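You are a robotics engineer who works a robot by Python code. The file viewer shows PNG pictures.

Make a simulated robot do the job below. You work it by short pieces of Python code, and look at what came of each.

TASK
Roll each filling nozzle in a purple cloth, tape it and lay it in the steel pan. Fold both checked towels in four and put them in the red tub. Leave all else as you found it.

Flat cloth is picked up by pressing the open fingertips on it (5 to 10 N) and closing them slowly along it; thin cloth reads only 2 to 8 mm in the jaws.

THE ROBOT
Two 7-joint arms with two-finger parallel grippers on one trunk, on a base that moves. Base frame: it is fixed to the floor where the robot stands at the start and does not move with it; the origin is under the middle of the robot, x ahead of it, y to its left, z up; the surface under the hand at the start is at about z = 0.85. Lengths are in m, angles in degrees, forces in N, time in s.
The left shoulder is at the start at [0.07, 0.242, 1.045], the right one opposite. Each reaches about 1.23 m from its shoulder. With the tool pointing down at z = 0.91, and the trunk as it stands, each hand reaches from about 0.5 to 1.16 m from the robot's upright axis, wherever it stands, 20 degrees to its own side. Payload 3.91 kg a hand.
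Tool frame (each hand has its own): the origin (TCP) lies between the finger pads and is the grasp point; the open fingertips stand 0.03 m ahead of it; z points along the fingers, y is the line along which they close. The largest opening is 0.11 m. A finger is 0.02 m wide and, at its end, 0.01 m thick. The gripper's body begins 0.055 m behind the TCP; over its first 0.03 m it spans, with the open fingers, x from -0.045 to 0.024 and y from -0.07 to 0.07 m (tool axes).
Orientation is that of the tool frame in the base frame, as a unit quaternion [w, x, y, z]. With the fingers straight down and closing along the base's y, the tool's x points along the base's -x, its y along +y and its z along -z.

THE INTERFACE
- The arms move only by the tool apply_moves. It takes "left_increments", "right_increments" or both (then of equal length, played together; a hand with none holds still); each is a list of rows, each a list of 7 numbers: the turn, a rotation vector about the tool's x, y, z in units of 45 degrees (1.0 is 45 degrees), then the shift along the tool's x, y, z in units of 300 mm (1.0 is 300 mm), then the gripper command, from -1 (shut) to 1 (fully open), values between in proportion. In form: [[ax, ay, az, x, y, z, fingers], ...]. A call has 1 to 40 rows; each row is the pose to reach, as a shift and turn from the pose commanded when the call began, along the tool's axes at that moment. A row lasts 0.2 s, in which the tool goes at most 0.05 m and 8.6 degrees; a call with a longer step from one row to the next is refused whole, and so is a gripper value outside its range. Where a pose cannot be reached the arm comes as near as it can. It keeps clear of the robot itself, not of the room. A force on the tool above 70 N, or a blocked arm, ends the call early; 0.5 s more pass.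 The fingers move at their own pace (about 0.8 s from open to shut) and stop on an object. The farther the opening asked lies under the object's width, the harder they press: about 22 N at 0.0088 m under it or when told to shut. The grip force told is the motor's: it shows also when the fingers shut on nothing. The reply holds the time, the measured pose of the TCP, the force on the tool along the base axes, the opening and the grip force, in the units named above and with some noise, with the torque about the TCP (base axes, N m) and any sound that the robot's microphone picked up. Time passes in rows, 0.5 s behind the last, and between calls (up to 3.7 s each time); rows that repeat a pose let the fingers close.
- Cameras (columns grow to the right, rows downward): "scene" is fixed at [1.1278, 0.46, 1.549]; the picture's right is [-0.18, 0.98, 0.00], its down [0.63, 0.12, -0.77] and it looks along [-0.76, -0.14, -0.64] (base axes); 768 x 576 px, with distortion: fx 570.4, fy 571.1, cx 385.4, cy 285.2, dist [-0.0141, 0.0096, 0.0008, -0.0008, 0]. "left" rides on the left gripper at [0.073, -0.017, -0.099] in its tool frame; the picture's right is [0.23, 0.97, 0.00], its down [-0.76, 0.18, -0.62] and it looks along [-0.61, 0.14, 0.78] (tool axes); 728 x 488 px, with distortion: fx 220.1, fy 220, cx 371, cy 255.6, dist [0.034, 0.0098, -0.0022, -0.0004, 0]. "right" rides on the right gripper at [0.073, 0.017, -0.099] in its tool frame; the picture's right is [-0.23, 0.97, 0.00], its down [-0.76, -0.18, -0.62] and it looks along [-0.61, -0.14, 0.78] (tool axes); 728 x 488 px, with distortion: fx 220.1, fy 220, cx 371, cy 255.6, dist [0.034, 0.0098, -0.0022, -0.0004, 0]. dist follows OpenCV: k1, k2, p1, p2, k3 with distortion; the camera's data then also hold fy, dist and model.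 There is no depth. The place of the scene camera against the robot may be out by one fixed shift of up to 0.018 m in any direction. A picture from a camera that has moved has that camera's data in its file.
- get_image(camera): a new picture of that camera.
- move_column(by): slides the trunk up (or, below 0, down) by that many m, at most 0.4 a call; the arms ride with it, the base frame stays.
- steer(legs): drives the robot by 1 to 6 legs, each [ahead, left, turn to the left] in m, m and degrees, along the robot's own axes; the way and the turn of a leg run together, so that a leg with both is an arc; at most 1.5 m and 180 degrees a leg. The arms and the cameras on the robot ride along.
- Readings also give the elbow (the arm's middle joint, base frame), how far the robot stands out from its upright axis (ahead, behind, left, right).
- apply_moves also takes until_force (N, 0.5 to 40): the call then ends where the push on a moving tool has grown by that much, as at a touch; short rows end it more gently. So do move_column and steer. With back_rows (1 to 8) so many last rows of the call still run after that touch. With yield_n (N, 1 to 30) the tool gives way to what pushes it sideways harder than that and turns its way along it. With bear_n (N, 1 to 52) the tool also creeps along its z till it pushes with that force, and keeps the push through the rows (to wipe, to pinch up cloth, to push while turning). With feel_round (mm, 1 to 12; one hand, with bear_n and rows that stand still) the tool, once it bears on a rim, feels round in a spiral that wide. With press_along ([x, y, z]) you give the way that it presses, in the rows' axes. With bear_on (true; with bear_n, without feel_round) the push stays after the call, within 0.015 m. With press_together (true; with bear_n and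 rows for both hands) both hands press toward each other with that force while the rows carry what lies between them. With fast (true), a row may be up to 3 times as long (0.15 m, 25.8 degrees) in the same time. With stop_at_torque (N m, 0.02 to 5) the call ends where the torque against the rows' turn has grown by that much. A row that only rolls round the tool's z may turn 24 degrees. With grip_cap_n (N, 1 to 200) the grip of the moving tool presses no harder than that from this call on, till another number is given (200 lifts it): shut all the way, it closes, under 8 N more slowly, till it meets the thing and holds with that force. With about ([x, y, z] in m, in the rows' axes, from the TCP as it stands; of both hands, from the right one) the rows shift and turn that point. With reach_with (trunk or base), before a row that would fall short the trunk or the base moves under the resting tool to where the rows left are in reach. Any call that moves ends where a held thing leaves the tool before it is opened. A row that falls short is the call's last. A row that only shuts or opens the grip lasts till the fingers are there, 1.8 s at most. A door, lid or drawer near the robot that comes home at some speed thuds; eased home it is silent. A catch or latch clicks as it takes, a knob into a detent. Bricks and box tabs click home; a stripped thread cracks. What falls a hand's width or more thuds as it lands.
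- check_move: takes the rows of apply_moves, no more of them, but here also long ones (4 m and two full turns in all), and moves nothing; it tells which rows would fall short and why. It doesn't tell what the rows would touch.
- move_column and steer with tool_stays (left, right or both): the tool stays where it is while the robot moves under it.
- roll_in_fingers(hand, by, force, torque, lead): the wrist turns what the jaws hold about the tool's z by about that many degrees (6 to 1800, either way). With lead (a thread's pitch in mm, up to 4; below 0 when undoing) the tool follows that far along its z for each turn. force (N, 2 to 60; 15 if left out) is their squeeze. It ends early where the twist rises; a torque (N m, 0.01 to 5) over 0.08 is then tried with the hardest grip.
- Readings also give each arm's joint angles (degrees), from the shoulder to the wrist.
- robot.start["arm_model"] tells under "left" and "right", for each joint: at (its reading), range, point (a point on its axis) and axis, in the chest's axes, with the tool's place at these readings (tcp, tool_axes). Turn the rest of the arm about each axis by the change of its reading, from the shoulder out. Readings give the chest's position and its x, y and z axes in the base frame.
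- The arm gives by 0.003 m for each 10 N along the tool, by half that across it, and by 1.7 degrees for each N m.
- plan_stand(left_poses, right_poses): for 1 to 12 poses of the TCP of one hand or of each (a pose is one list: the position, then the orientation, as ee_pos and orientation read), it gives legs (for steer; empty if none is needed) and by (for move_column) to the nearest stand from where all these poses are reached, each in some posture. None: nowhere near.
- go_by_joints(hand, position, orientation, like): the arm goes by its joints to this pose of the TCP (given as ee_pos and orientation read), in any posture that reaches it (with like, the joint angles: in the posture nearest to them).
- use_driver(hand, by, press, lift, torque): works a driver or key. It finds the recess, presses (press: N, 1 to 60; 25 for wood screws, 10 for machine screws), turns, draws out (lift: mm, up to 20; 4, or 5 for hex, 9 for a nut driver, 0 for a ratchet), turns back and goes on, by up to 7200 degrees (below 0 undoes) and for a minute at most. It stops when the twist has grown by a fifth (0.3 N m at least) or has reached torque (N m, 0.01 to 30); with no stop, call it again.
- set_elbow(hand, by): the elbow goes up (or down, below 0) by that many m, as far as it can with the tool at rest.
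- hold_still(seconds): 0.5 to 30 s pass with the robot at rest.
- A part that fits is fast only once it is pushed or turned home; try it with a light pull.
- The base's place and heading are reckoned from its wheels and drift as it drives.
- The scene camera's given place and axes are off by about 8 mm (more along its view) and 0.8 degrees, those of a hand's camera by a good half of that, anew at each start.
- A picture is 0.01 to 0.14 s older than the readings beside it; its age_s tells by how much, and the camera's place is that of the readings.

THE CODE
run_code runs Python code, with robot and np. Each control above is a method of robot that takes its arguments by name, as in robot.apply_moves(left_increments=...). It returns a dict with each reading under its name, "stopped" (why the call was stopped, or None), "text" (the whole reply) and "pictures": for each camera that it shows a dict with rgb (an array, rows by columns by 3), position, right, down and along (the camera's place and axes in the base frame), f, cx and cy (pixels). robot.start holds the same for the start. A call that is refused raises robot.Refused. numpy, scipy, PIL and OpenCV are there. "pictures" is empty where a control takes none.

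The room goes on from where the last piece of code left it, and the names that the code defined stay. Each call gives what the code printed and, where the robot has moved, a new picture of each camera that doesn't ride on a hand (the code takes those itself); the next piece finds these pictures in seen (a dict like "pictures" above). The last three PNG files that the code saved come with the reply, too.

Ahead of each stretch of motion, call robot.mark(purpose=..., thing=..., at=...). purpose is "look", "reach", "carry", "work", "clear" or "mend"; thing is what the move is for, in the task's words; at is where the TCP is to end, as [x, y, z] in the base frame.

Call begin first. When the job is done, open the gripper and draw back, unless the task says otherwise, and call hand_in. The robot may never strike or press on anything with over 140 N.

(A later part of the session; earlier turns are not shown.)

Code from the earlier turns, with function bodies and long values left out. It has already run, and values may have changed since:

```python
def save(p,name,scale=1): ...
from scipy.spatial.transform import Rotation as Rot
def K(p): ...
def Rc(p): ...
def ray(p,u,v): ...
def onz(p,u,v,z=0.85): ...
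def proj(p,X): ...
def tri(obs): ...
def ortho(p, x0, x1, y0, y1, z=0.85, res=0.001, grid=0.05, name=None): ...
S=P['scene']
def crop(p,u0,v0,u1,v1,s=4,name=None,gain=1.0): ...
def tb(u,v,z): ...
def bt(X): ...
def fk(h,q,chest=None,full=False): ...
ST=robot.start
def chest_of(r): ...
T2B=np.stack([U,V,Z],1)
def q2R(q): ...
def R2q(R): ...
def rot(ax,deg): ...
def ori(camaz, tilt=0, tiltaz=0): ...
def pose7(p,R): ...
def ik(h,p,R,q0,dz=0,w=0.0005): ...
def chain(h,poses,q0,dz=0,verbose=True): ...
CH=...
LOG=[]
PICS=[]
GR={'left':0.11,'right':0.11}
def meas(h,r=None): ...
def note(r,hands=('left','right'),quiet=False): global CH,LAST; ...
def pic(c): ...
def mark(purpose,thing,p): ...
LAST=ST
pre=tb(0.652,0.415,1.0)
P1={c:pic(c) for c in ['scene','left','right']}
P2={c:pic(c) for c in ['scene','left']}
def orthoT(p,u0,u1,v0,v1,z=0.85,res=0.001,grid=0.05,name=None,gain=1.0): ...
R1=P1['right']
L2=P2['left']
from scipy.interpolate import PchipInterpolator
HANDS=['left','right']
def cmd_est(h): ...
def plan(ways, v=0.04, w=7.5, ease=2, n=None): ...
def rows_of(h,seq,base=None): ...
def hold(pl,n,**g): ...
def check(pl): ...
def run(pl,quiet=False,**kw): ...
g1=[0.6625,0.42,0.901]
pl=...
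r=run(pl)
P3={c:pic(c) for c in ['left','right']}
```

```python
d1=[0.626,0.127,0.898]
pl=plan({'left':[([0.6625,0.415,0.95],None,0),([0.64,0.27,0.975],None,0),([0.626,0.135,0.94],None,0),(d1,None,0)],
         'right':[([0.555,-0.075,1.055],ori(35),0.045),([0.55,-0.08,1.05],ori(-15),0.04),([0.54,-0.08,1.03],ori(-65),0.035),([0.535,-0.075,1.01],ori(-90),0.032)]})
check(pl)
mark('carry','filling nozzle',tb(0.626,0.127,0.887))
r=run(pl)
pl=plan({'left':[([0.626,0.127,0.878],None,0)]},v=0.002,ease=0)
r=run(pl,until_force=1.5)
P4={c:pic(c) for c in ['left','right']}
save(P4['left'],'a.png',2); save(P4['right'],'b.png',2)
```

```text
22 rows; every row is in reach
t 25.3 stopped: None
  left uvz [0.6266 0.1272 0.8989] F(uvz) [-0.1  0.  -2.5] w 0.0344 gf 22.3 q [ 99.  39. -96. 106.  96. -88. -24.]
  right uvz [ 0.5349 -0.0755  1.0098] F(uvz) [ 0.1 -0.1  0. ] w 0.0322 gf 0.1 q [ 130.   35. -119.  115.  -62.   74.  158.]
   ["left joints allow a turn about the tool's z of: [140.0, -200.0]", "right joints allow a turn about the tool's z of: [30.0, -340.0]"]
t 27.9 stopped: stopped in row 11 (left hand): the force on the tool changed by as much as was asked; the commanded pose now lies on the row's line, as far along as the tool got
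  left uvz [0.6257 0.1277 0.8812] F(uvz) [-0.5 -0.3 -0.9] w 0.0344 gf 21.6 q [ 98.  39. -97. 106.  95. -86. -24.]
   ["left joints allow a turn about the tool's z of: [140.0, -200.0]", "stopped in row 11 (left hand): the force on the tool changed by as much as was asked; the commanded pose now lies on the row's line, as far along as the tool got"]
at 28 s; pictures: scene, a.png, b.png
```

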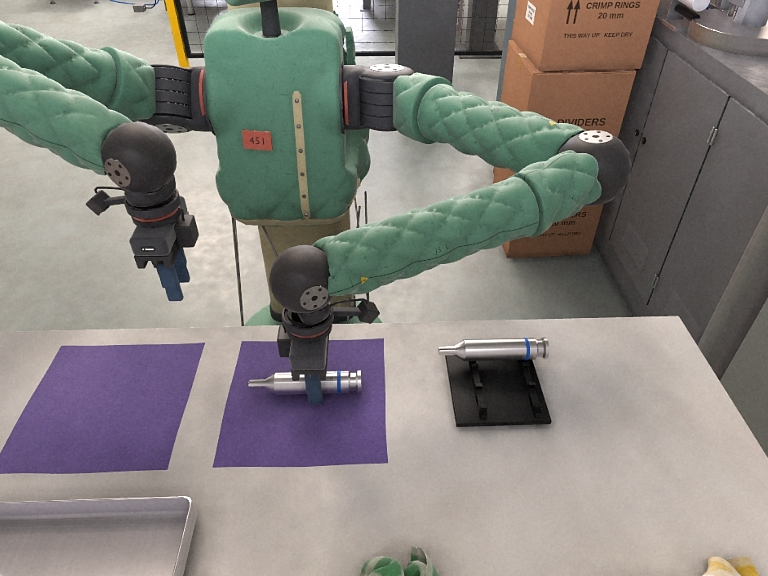

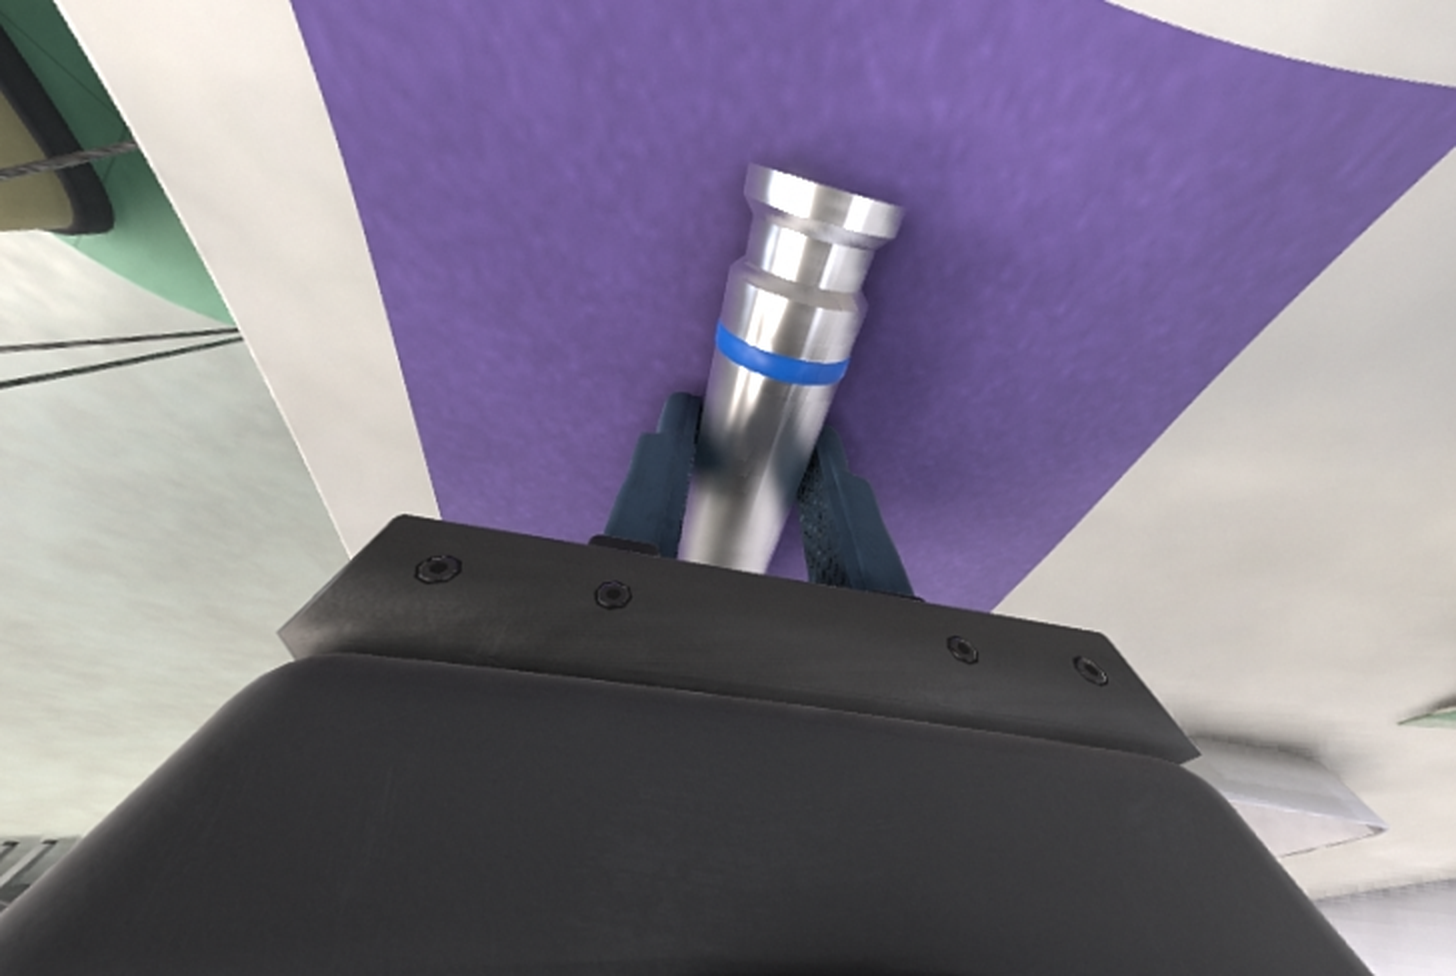

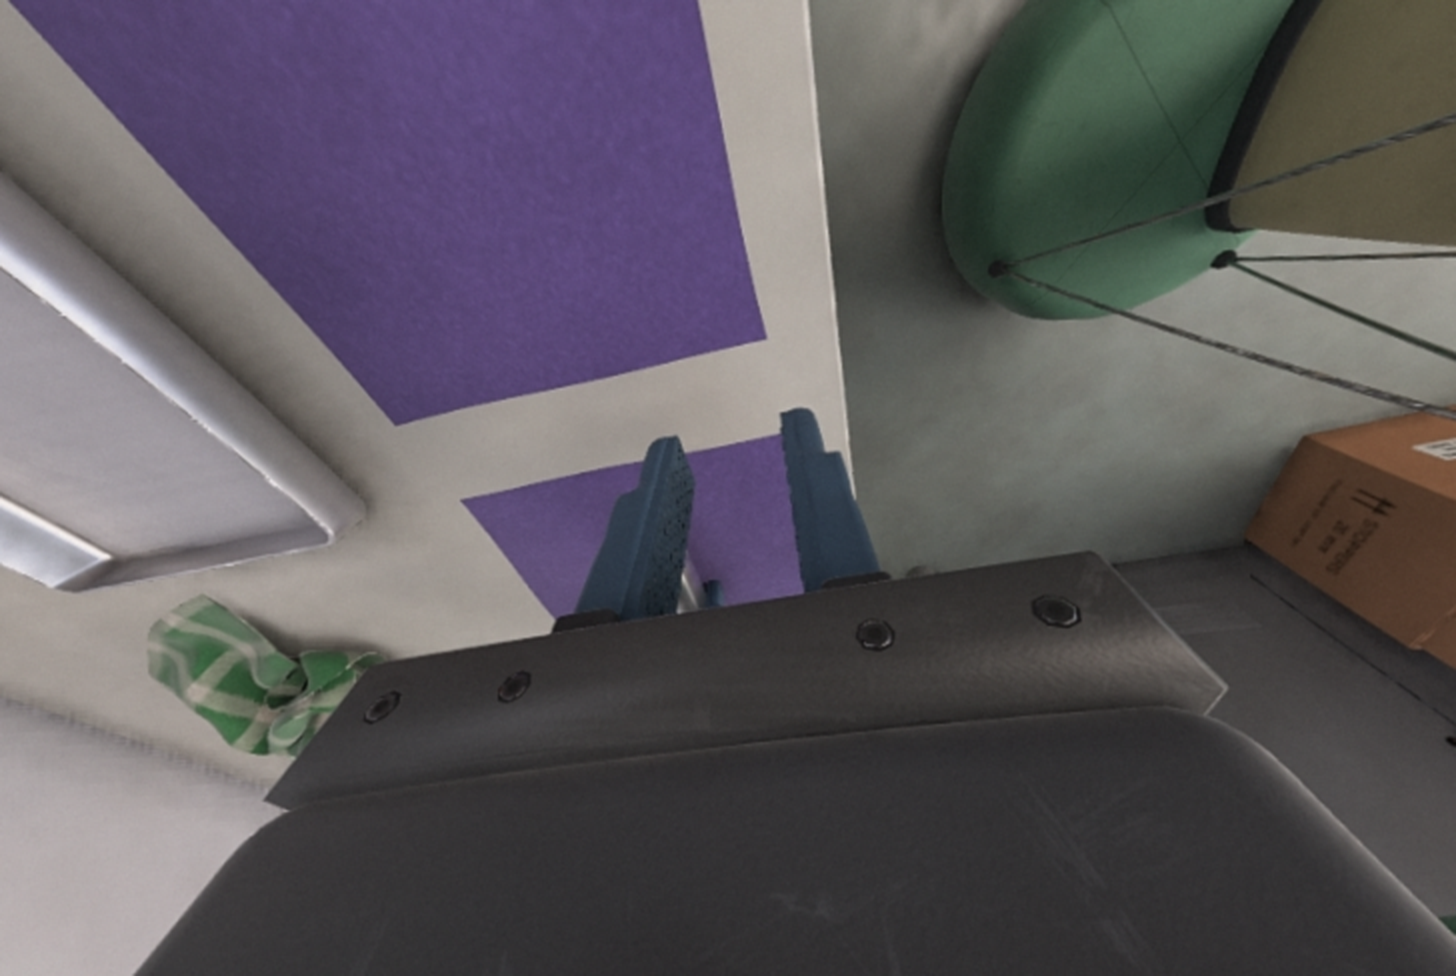

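```python
L3=P3['left'];L4=P4['left'];R3=P3['right'];R4=P4['right']
print('rack corner',[ (bt(X),e) for X,e in [tri([(L2,874/2,220/2),(L3,909/2,277/2),(R1,0,0)][:2])]])
for nm,o in dict(c2nl=[(R1,517/2,167/2),(R3,692/2,343/2),(R4,767/2,339/2)],c2fl=[(R1,663/2,497/2),(R4,395/2,426/2)],c1fr=[(R1,727/2,483/2),(R4,460/2,499/2)],c1nr=[(R1,615/2,131/2),(R3,617/2,271/2)],c2fr=[(R1,431/2,542/2),(R3,1197/2,346/2)]).items():
    X,e=tri(o); print(nm,bt(X),e)
# nozzle axis from its two outlines
def cyl(p,a,b,r):
    d1,d2=ray(p,*a),ray(p,*b); d1,d2=bt(d1),bt(d2); d1[1]=0;d2[1]=0; d1/=np.linalg.norm(d1); d2/=np.linalg.norm(d2)
    ang=np.arccos(d1@d2); m=(d1+d2)/np.linalg.norm(d1+d2); return bt(p['position'])+m*r/np.sin(ang/2)
for r_ in (0.017,0.0175,0.018): print(r_,cyl(L4,(714/2,350/2),(848/2,390/2),r_),cyl(L2,(749/2,280/2),(826/2,290/2),r_))
orthoT(L4,0.48,0.8,0.0,0.3,z=0.85,res=0.0004,grid=0.02,name='a.png')
```

```text
rack corner [(array([0.6997, 0.4775, 0.8502]), [0.0, 0.0])]
c2nl [ 0.5211 -0.0665  0.8537] [0.0007, 0.0021, 0.0015]
c2fl [ 0.7575 -0.0659  0.8542] [0.0004, 0.0004]
c1fr [ 0.7565 -0.006   0.8523] [0.0001, 0.0001]
c1nr [ 0.5199 -0.0056  0.862 ] [0.0003, 0.0003]
c2fr [ 0.7533 -0.2902  0.8633] [0.0006, 0.0006]
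0.017 [0.6263 0.2015 0.8729] [0.6639 0.4889 0.8818]
0.0175 [0.6268 0.2015 0.8698] [0.6648 0.4889 0.8754]
0.018 [0.6274 0.2015 0.8667] [0.6657 0.4889 0.8691]
at 28 s; pictures: a.png
```

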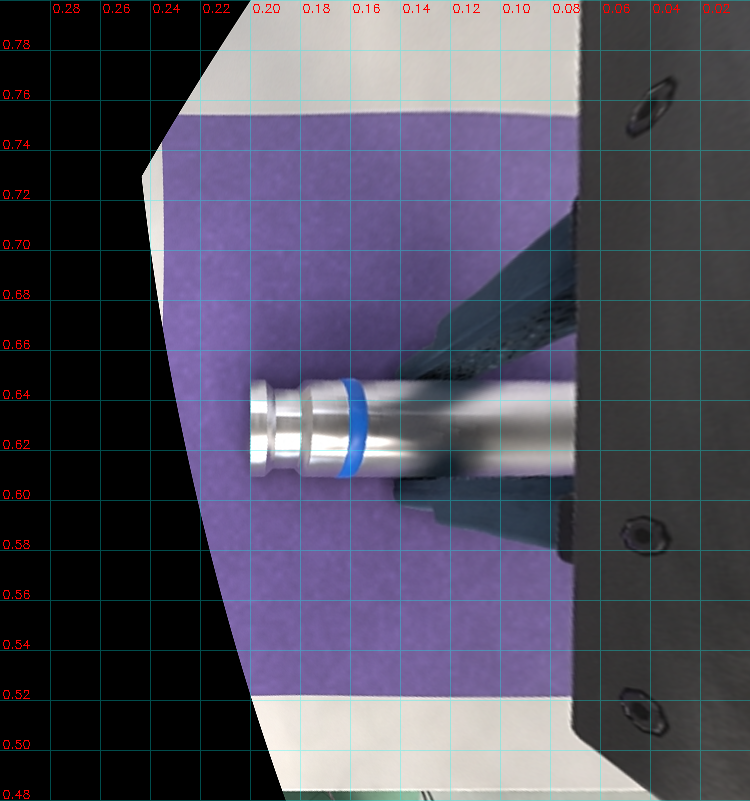

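```python
p=bt(meas('left')[0])
mark('clear','filling nozzle',tb(0.615,0.135,0.93))
pl={'left':[(p+[0,0,0.0005],ori(90),g) for g in (0.032,0.037,0.041,0.041,0.046)]}
run(pl,quiet=True)
mark('reach','purple cloth',tb(0.538,0.193,0.882))
pl=plan({'left':[([0.626,0.13,0.925],ori(90),0.046),([0.585,0.165,0.94],None,0.036),([0.54,0.193,0.91],None,0.027),([0.538,0.193,0.884],None,0.027)],
         'right':[([0.536,-0.05,0.99],ori(-90),0.027),([0.538,-0.005,0.95],None,0.027),([0.538,0.03,0.91],None,0.027),([0.538,0.033,0.884],None,0.027)]},v=0.03)
check(pl)
r=run(pl)
P5={c:pic(c) for c in ['left','right']}
save(P5['left'],'a.png',2); save(P5['right'],'b.png',2)
```

```text
["left joints allow a turn about the tool's z of: [140.0, -200.0]"]
9 rows; every row is in reach
t 33.1 stopped: None
  left uvz [0.5375 0.1928 0.8841] F(uvz) [-0.1 -0.3  0. ] w 0.0277 gf 0.0 q [ 99.  50. -97. 120.  95. -87. -20.]
  right uvz [0.5388 0.0324 0.884 ] F(uvz) [ 0.1 -0.1 -0.1] w 0.0269 gf 0.1 q [ 120.   22. -121.  113.  -70.   64.  168.]
   ["left joints allow a turn about the tool's z of: [150.0, -190.0]", "right joints allow a turn about the tool's z of: [20.0, -340.0]"]
at 33 s; pictures: scene, a.png, b.png
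```

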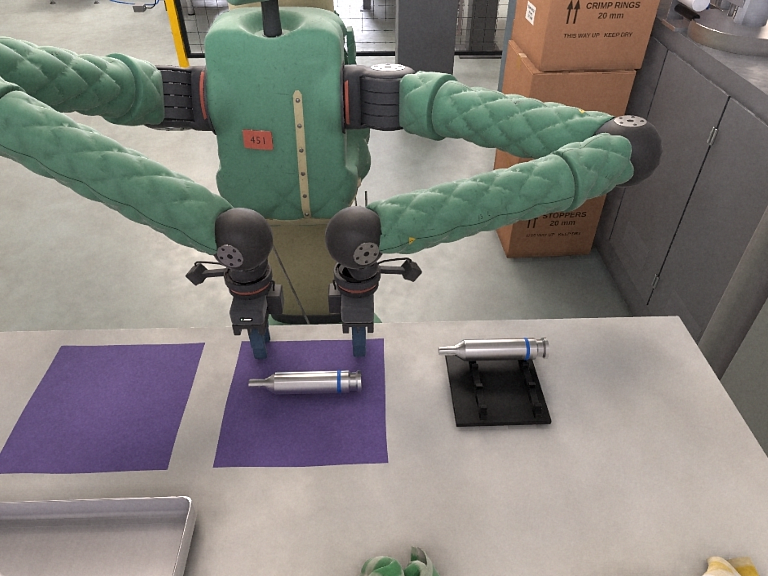

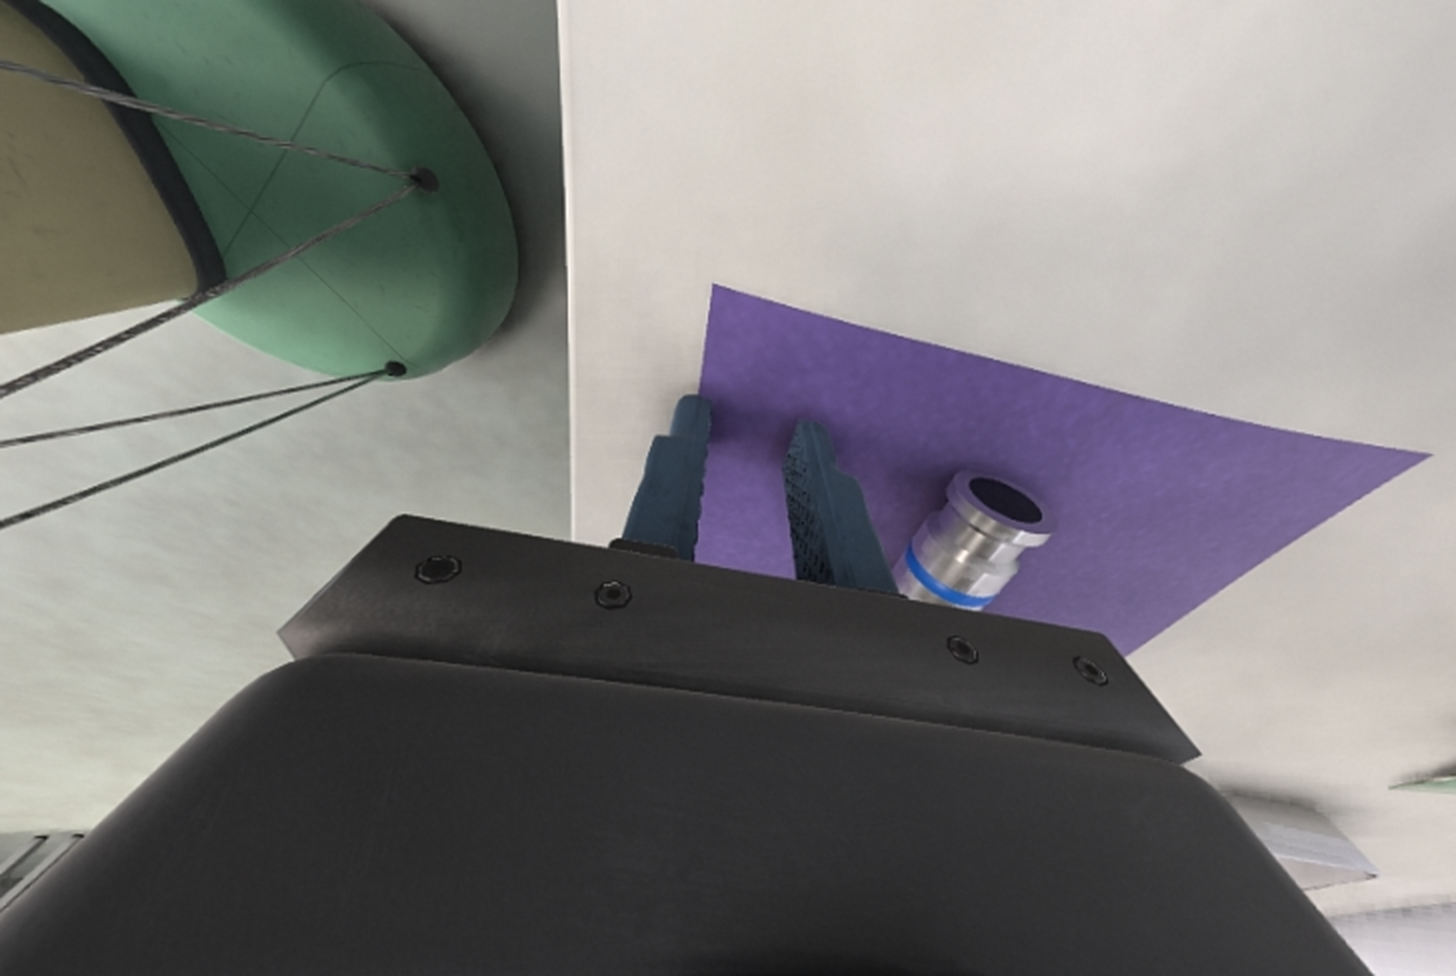

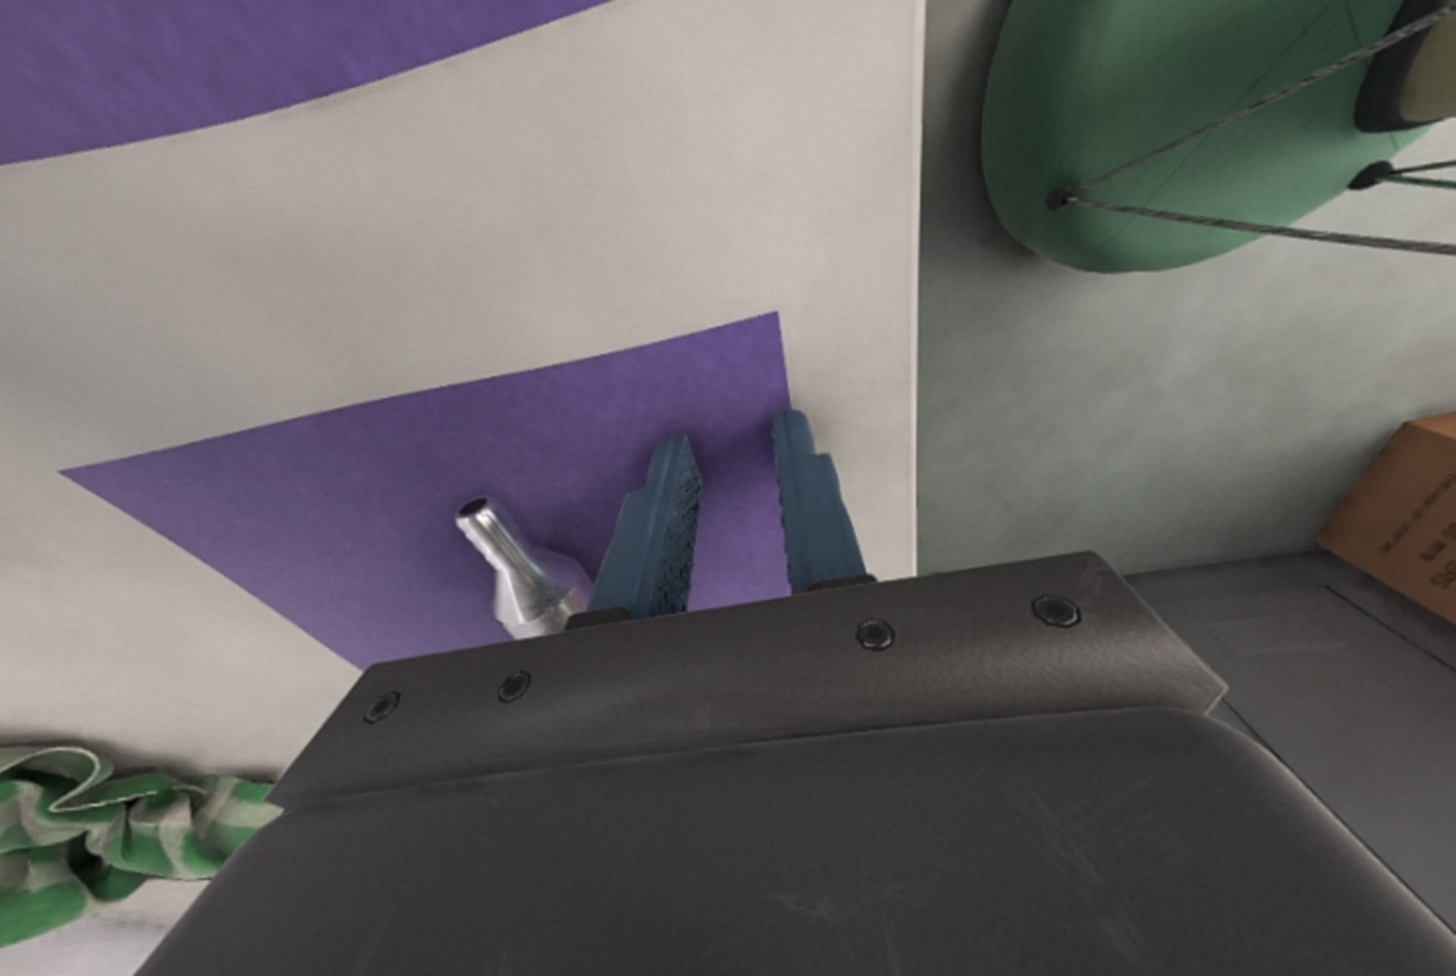

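```python
def still(h,gs):
    p,R=cmd_est(h); return [(bt(p),R,g) for g in gs]
mark('work','purple cloth',tb(0.538,0.193,0.879))
gs=[0.027]*5+[0.023,0.019,0.015,0.011,0.007,0.0,0.0]
r=run({h:still(h,gs) for h in HANDS},bear_n=7)
P6={c:pic(c) for c in ['left','right']}
crop(P6['left'],250,100,600,330,4,'a.png',1.3); crop(P6['right'],170,110,520,340,4,'b.png',1.3)
```

```text
t 41.5 stopped: None
  left uvz [0.5383 0.1921 0.881 ] F(uvz) [-0.3  0.3  6.3] w 0.0053 gf 21.9 q [ 99.  50. -97. 120.  94. -87. -20.]
  right uvz [0.5389 0.0324 0.8809] F(uvz) [-0.9 -0.7  9.1] w 0.0073 gf 2.3 q [ 120.   22. -121.  112.  -70.   64.  168.]
   ["left joints allow a turn about the tool's z of: [150.0, -190.0]", "right joints allow a turn about the tool's z of: [20.0, -340.0]"]
at 42 s; pictures: scene, a.png, b.png
```

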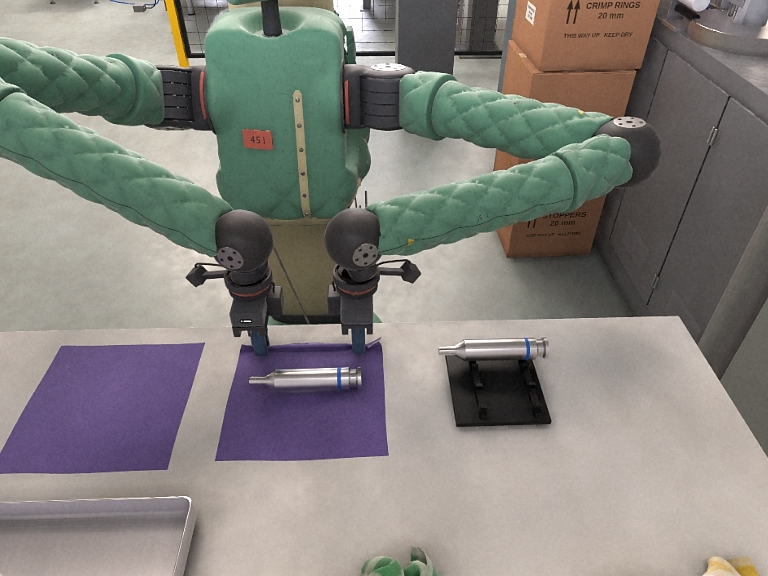

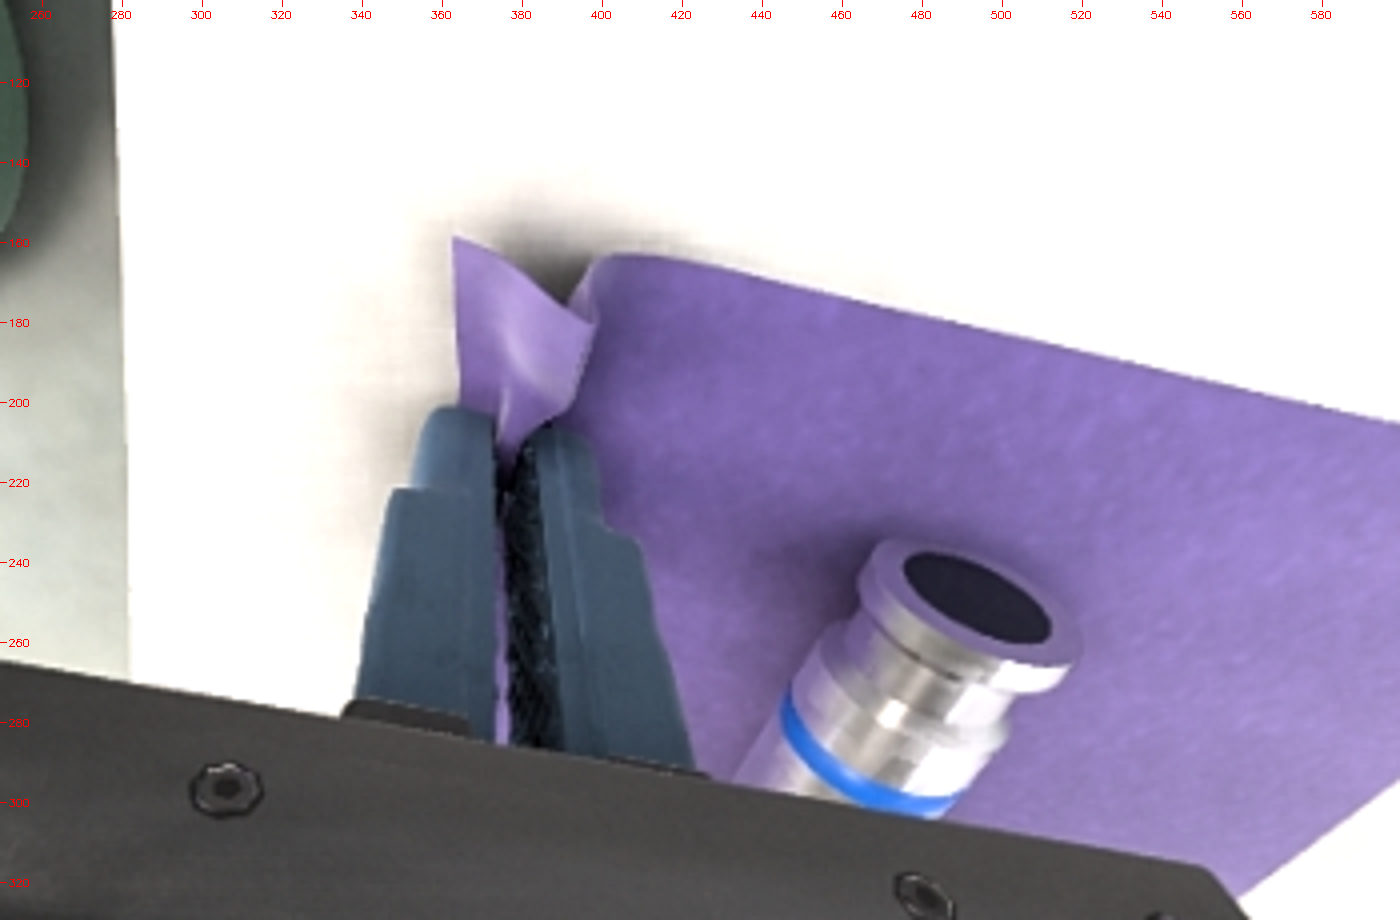

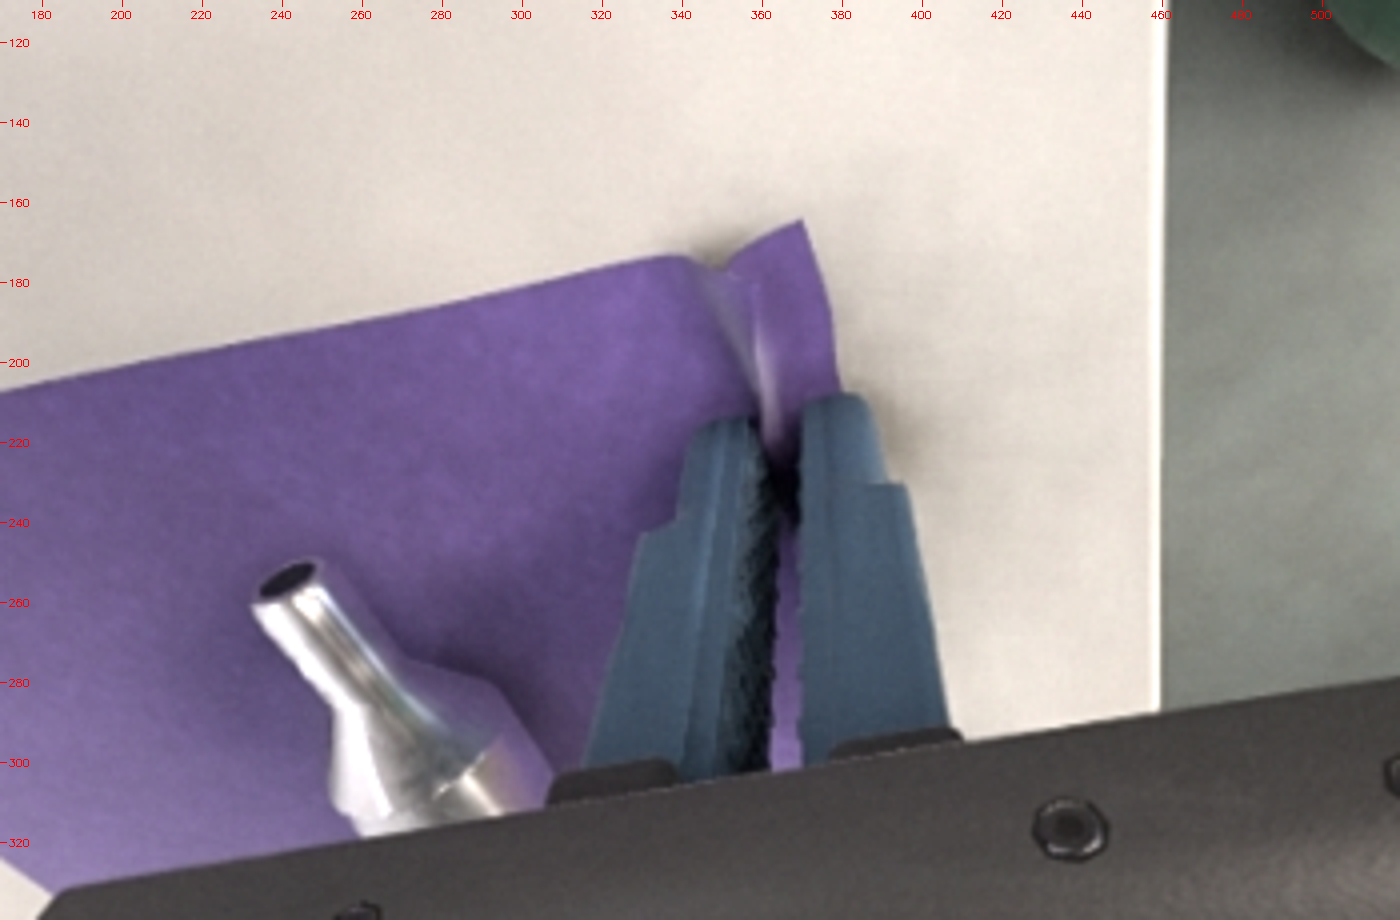

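```python
def tipw(tip,R,g=None): return (np.array(tip,float)-0.03*bt(R[:,2]),R,g)
CAZ={'left':90,'right':-90}
def flap_path(vs,nu,tl=22):
    pts=[(-0.076,0.862,0),(-0.063,0.885,0),(-0.043,0.906,tl*.2),(-0.018,0.914,tl*.5),(0.010,0.905,tl*.8),(0.027,0.892,tl)]
    return {h:[tipw([nu+du,vs[h],z],ori(CAZ[h],t,180),0) for du,z,t in pts] for h in HANDS}
r=run({h:still(h,[0,0]) for h in HANDS})
pl=plan(flap_path({'left':0.192,'right':0.033},0.618),v=0.014,w=4)
check(pl)
if min(LAST['left_grasp_force'],LAST['right_grasp_force'])>10:
    mark('work','purple cloth',T2B@pl['left'][-1][0])
    r=run(pl)
P7={c:pic(c) for c in ['left','right','scene']}
crop(P7['left'],250,100,600,330,4,'a.png',1.2); crop(P7['right'],170,110,520,340,4,'b.png',1.2); crop(P7['scene'],180,300,420,480,5,'c.png',1.2)
```

```text
t 42.0 stopped: None
  left uvz [0.5384 0.1922 0.881 ] F(uvz) [-0.5  0.   6.6] w 0.0053 gf 22.1 q [ 99.  50. -97. 120.  94. -87. -20.]
  right uvz [0.5389 0.0324 0.8809] F(uvz) [-0.8 -0.3  8.4] w 0.0073 gf 2.5 q [ 120.   22. -121.  112.  -70.   64.  168.]
   ["left joints allow a turn about the tool's z of: [150.0, -190.0]", "right joints allow a turn about the tool's z of: [20.0, -340.0]"]
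14 rows; every row is in reach
at 42 s; pictures: scene, a.png, b.png, c.png
```

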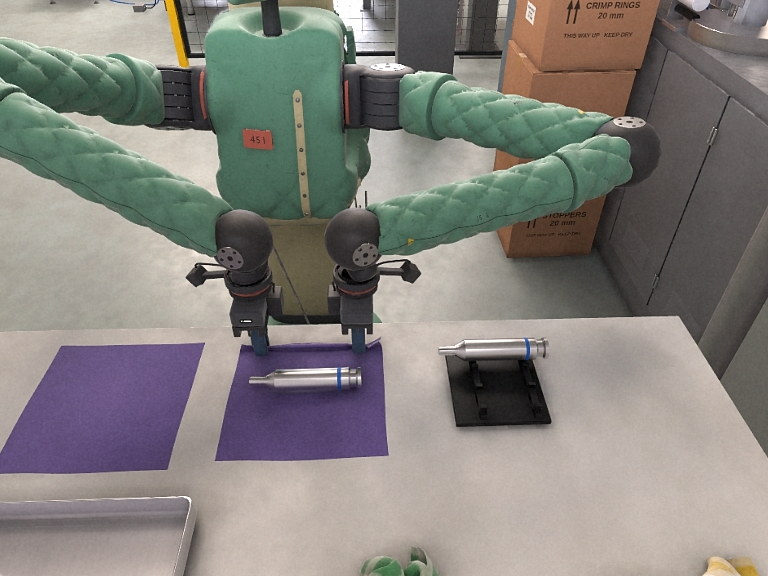

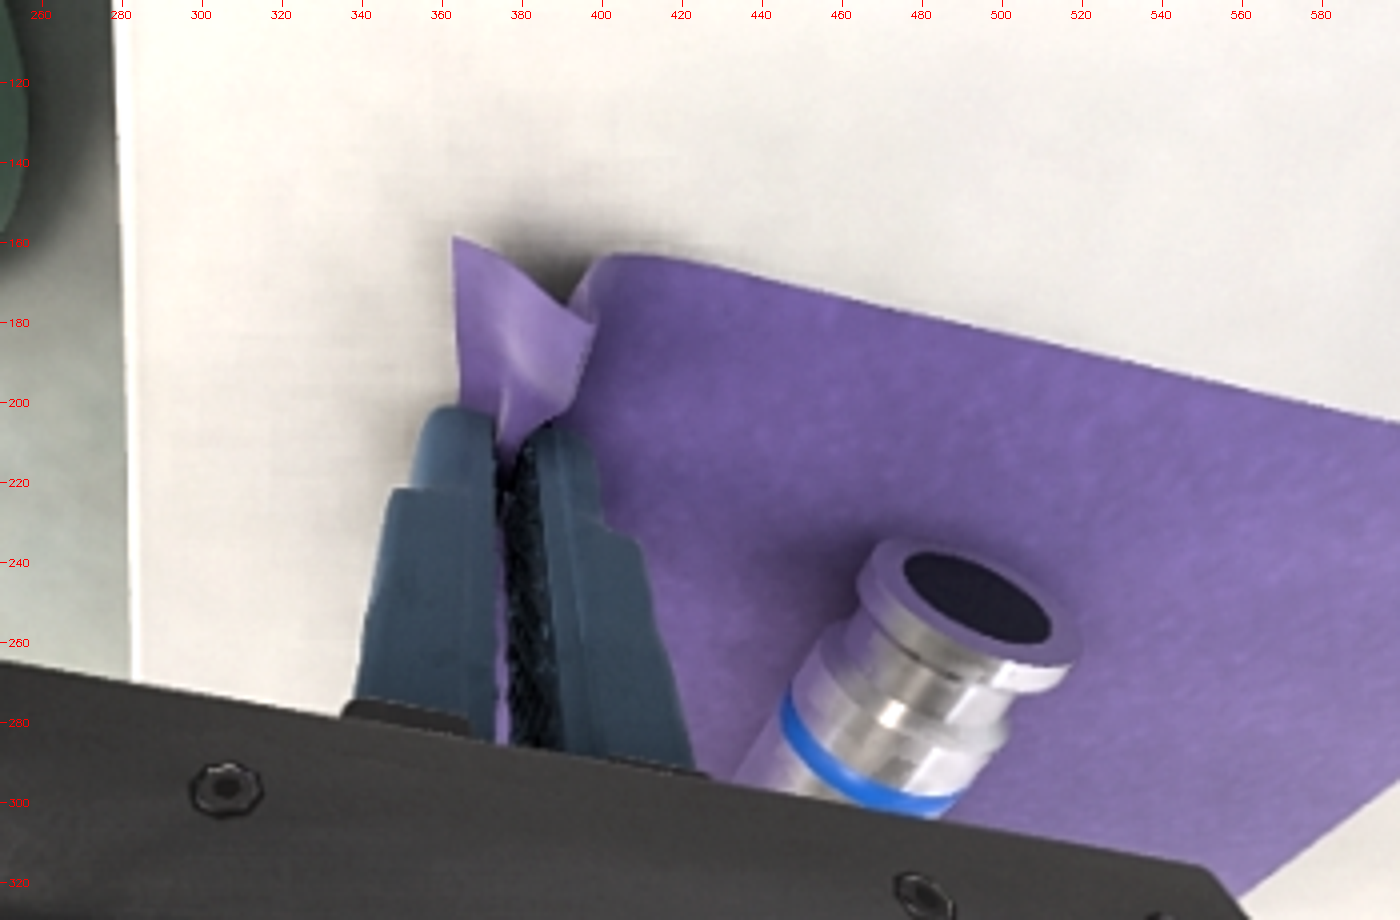

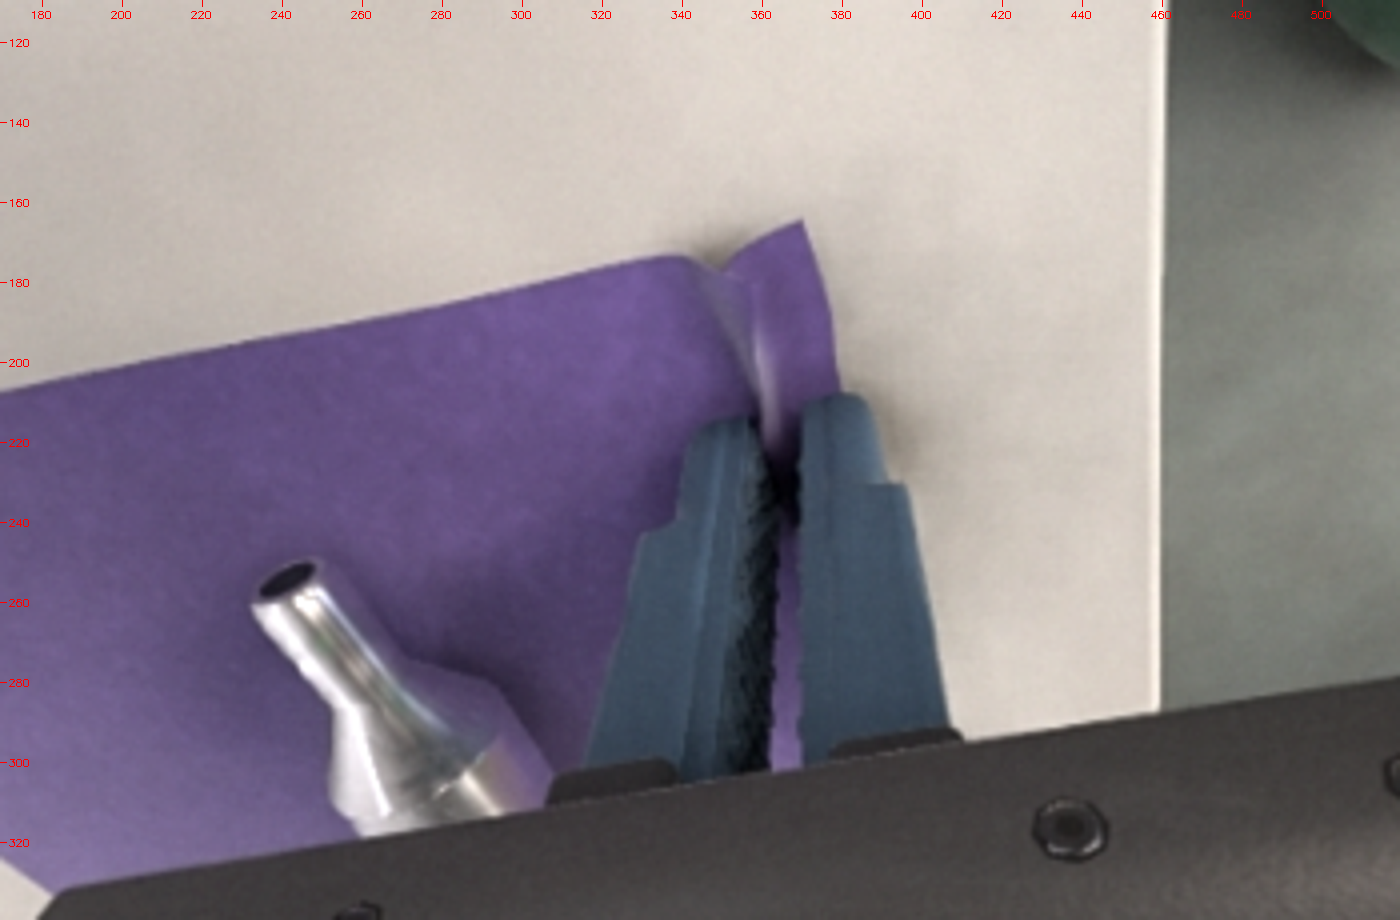

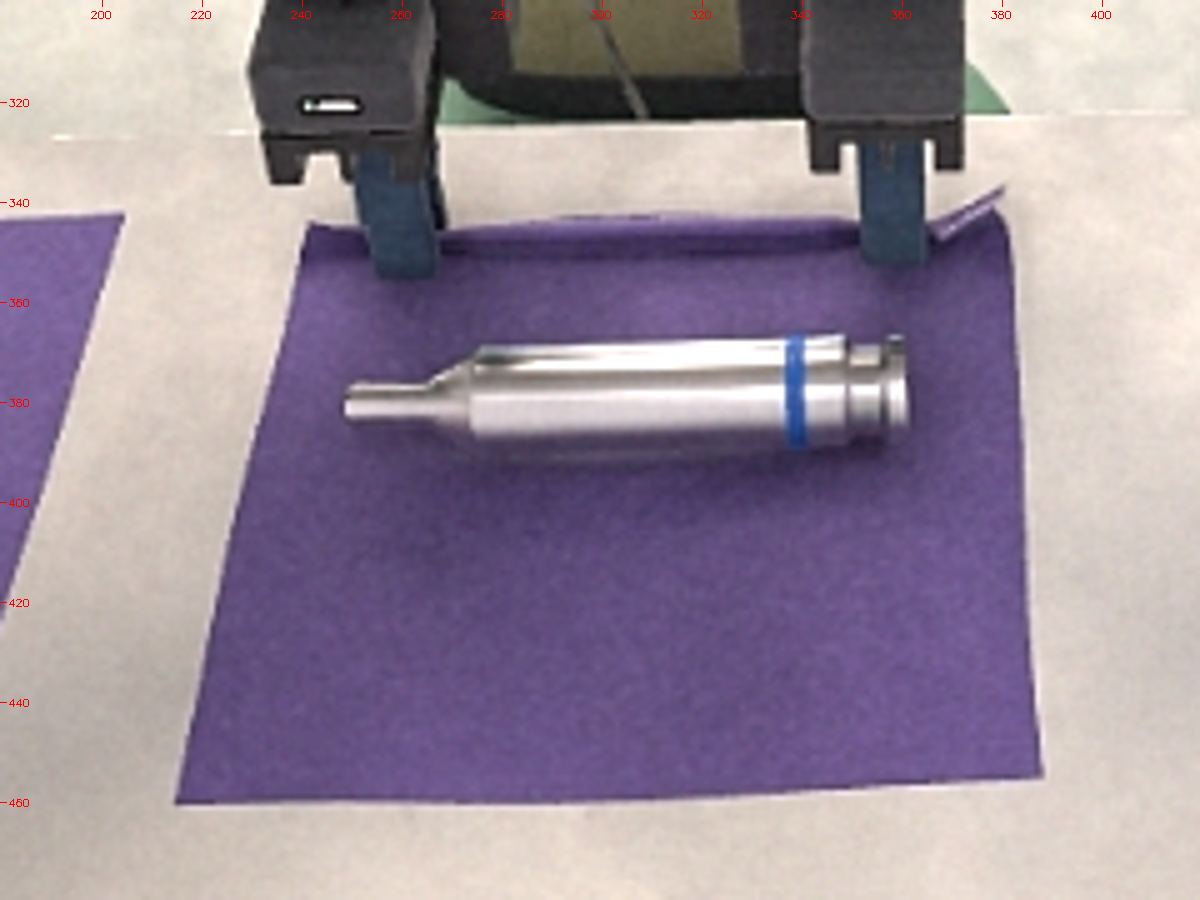

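```python
print(LAST['text'])
r=run({'right':still('right',[0.0035,0.0])})
```

```text
t: 42.0
left_ee_pos: [0.4856, 0.3016, 0.881]
left_orientation: [0.003, 0.626, 0.78, 0.0]
left_wrist_force: [-0.5, -0.1, 6.6]
left_mean force: [-0.41, 0.06, 6.57]
left_ft_torque: [0.08, 0.0, 0.01]
left_grip_width: 0.0053
left_grasp_force: 22.1
left_joint angles: [98.6, 49.8, -96.7, 119.5, 94.2, -86.7, -20.4]
left_elbow: [0.174, 0.697, 1.099]
right_ee_pos: [0.5199, 0.1456, 0.8809]
right_orientation: [0.0, 0.779, -0.627, 0.001]
right_wrist_force: [-0.7, -0.5, 8.4]
right_mean force: [-0.62, -0.52, 8.41]
right_ft_torque: [0.01, 0.01, 0.0]
right_grip_width: 0.0073
right_grasp_force: 2.5
right_joint angles: [120.1, 22.2, -121.4, 112.4, -69.8, 63.5, 167.7]
right_elbow: [0.475, -0.311, 1.287]
left joints allow a turn about the tool's z of: [150.0, -190.0]
right joints allow a turn about the tool's z of: [20.0, -340.0]
trunk travel left (down, up): [-0.491, 0.449]
robot x, y, heading: [-0.1221, -0.0148, 12.3]
stands out: [0.72, 0.27, 0.72, 0.5]
chest position: [-0.1171, -0.0111, 1.046]
chest axes: [[0.9771, 0.2128, -0.0084], [-0.2128, 0.9771, -0.0016], [0.0079, 0.0034, 1.0]]
t 43.2 stopped: None
  right uvz [0.539  0.0322 0.8811] F(uvz) [0.1 0.3 1.2] w 0.0053 gf 15.5 q [ 120.   22. -121.  112.  -70.   64.  168.]
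   ["right joints allow a turn about the tool's z of: [20.0, -340.0]"]
at 43 s; pictures: scene
```

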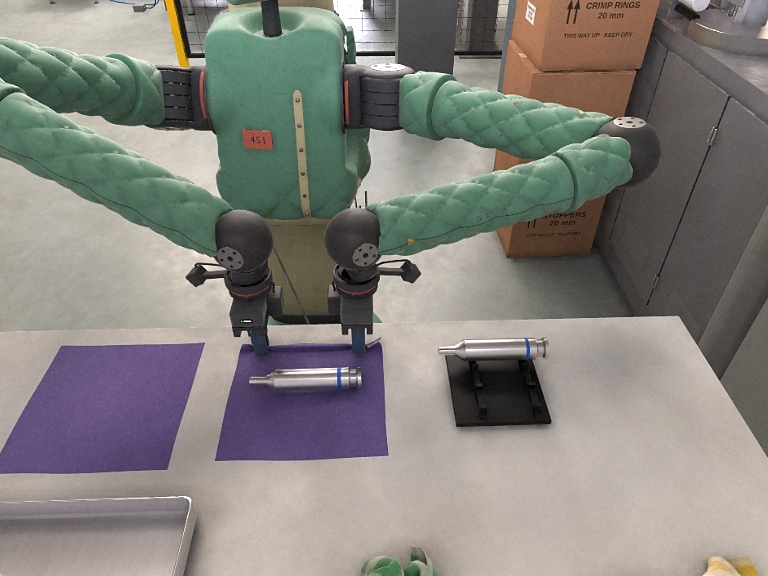

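```python
pl=plan(flap_path({'left':0.192,'right':0.033},0.618),v=0.014,w=4)
mark('work','purple cloth',T2B@pl['left'][-1][0])
r=run(pl)
P7={c:pic(c) for c in ['left','right','scene']}
crop(P7['left'],200,100,550,330,4,'a.png',1.2); crop(P7['right'],200,110,550,340,4,'b.png',1.2); crop(P7['scene'],180,300,420,480,5,'c.png',1.2)
```

```text
t 46.5 stopped: None
  left uvz [0.6553 0.192  0.919 ] F(uvz) [-0.6 -0.7 -0.3] w 0.0053 gf 21.9 q [  98.   39.  -95.   92.  113. -102.  -36.]
  right uvz [0.6553 0.0332 0.9168] F(uvz) [-0.  -0.1  0. ] w 0.0053 gf 14.8 q [ 112.   18. -116.   86.  -49.   86.  146.]
   ["left joints allow a turn about the tool's z of: [140.0, -230.0]", "right joints allow a turn about the tool's z of: [40.0, -330.0]"]
at 46 s; pictures: scene, a.png, b.png, c.png
```

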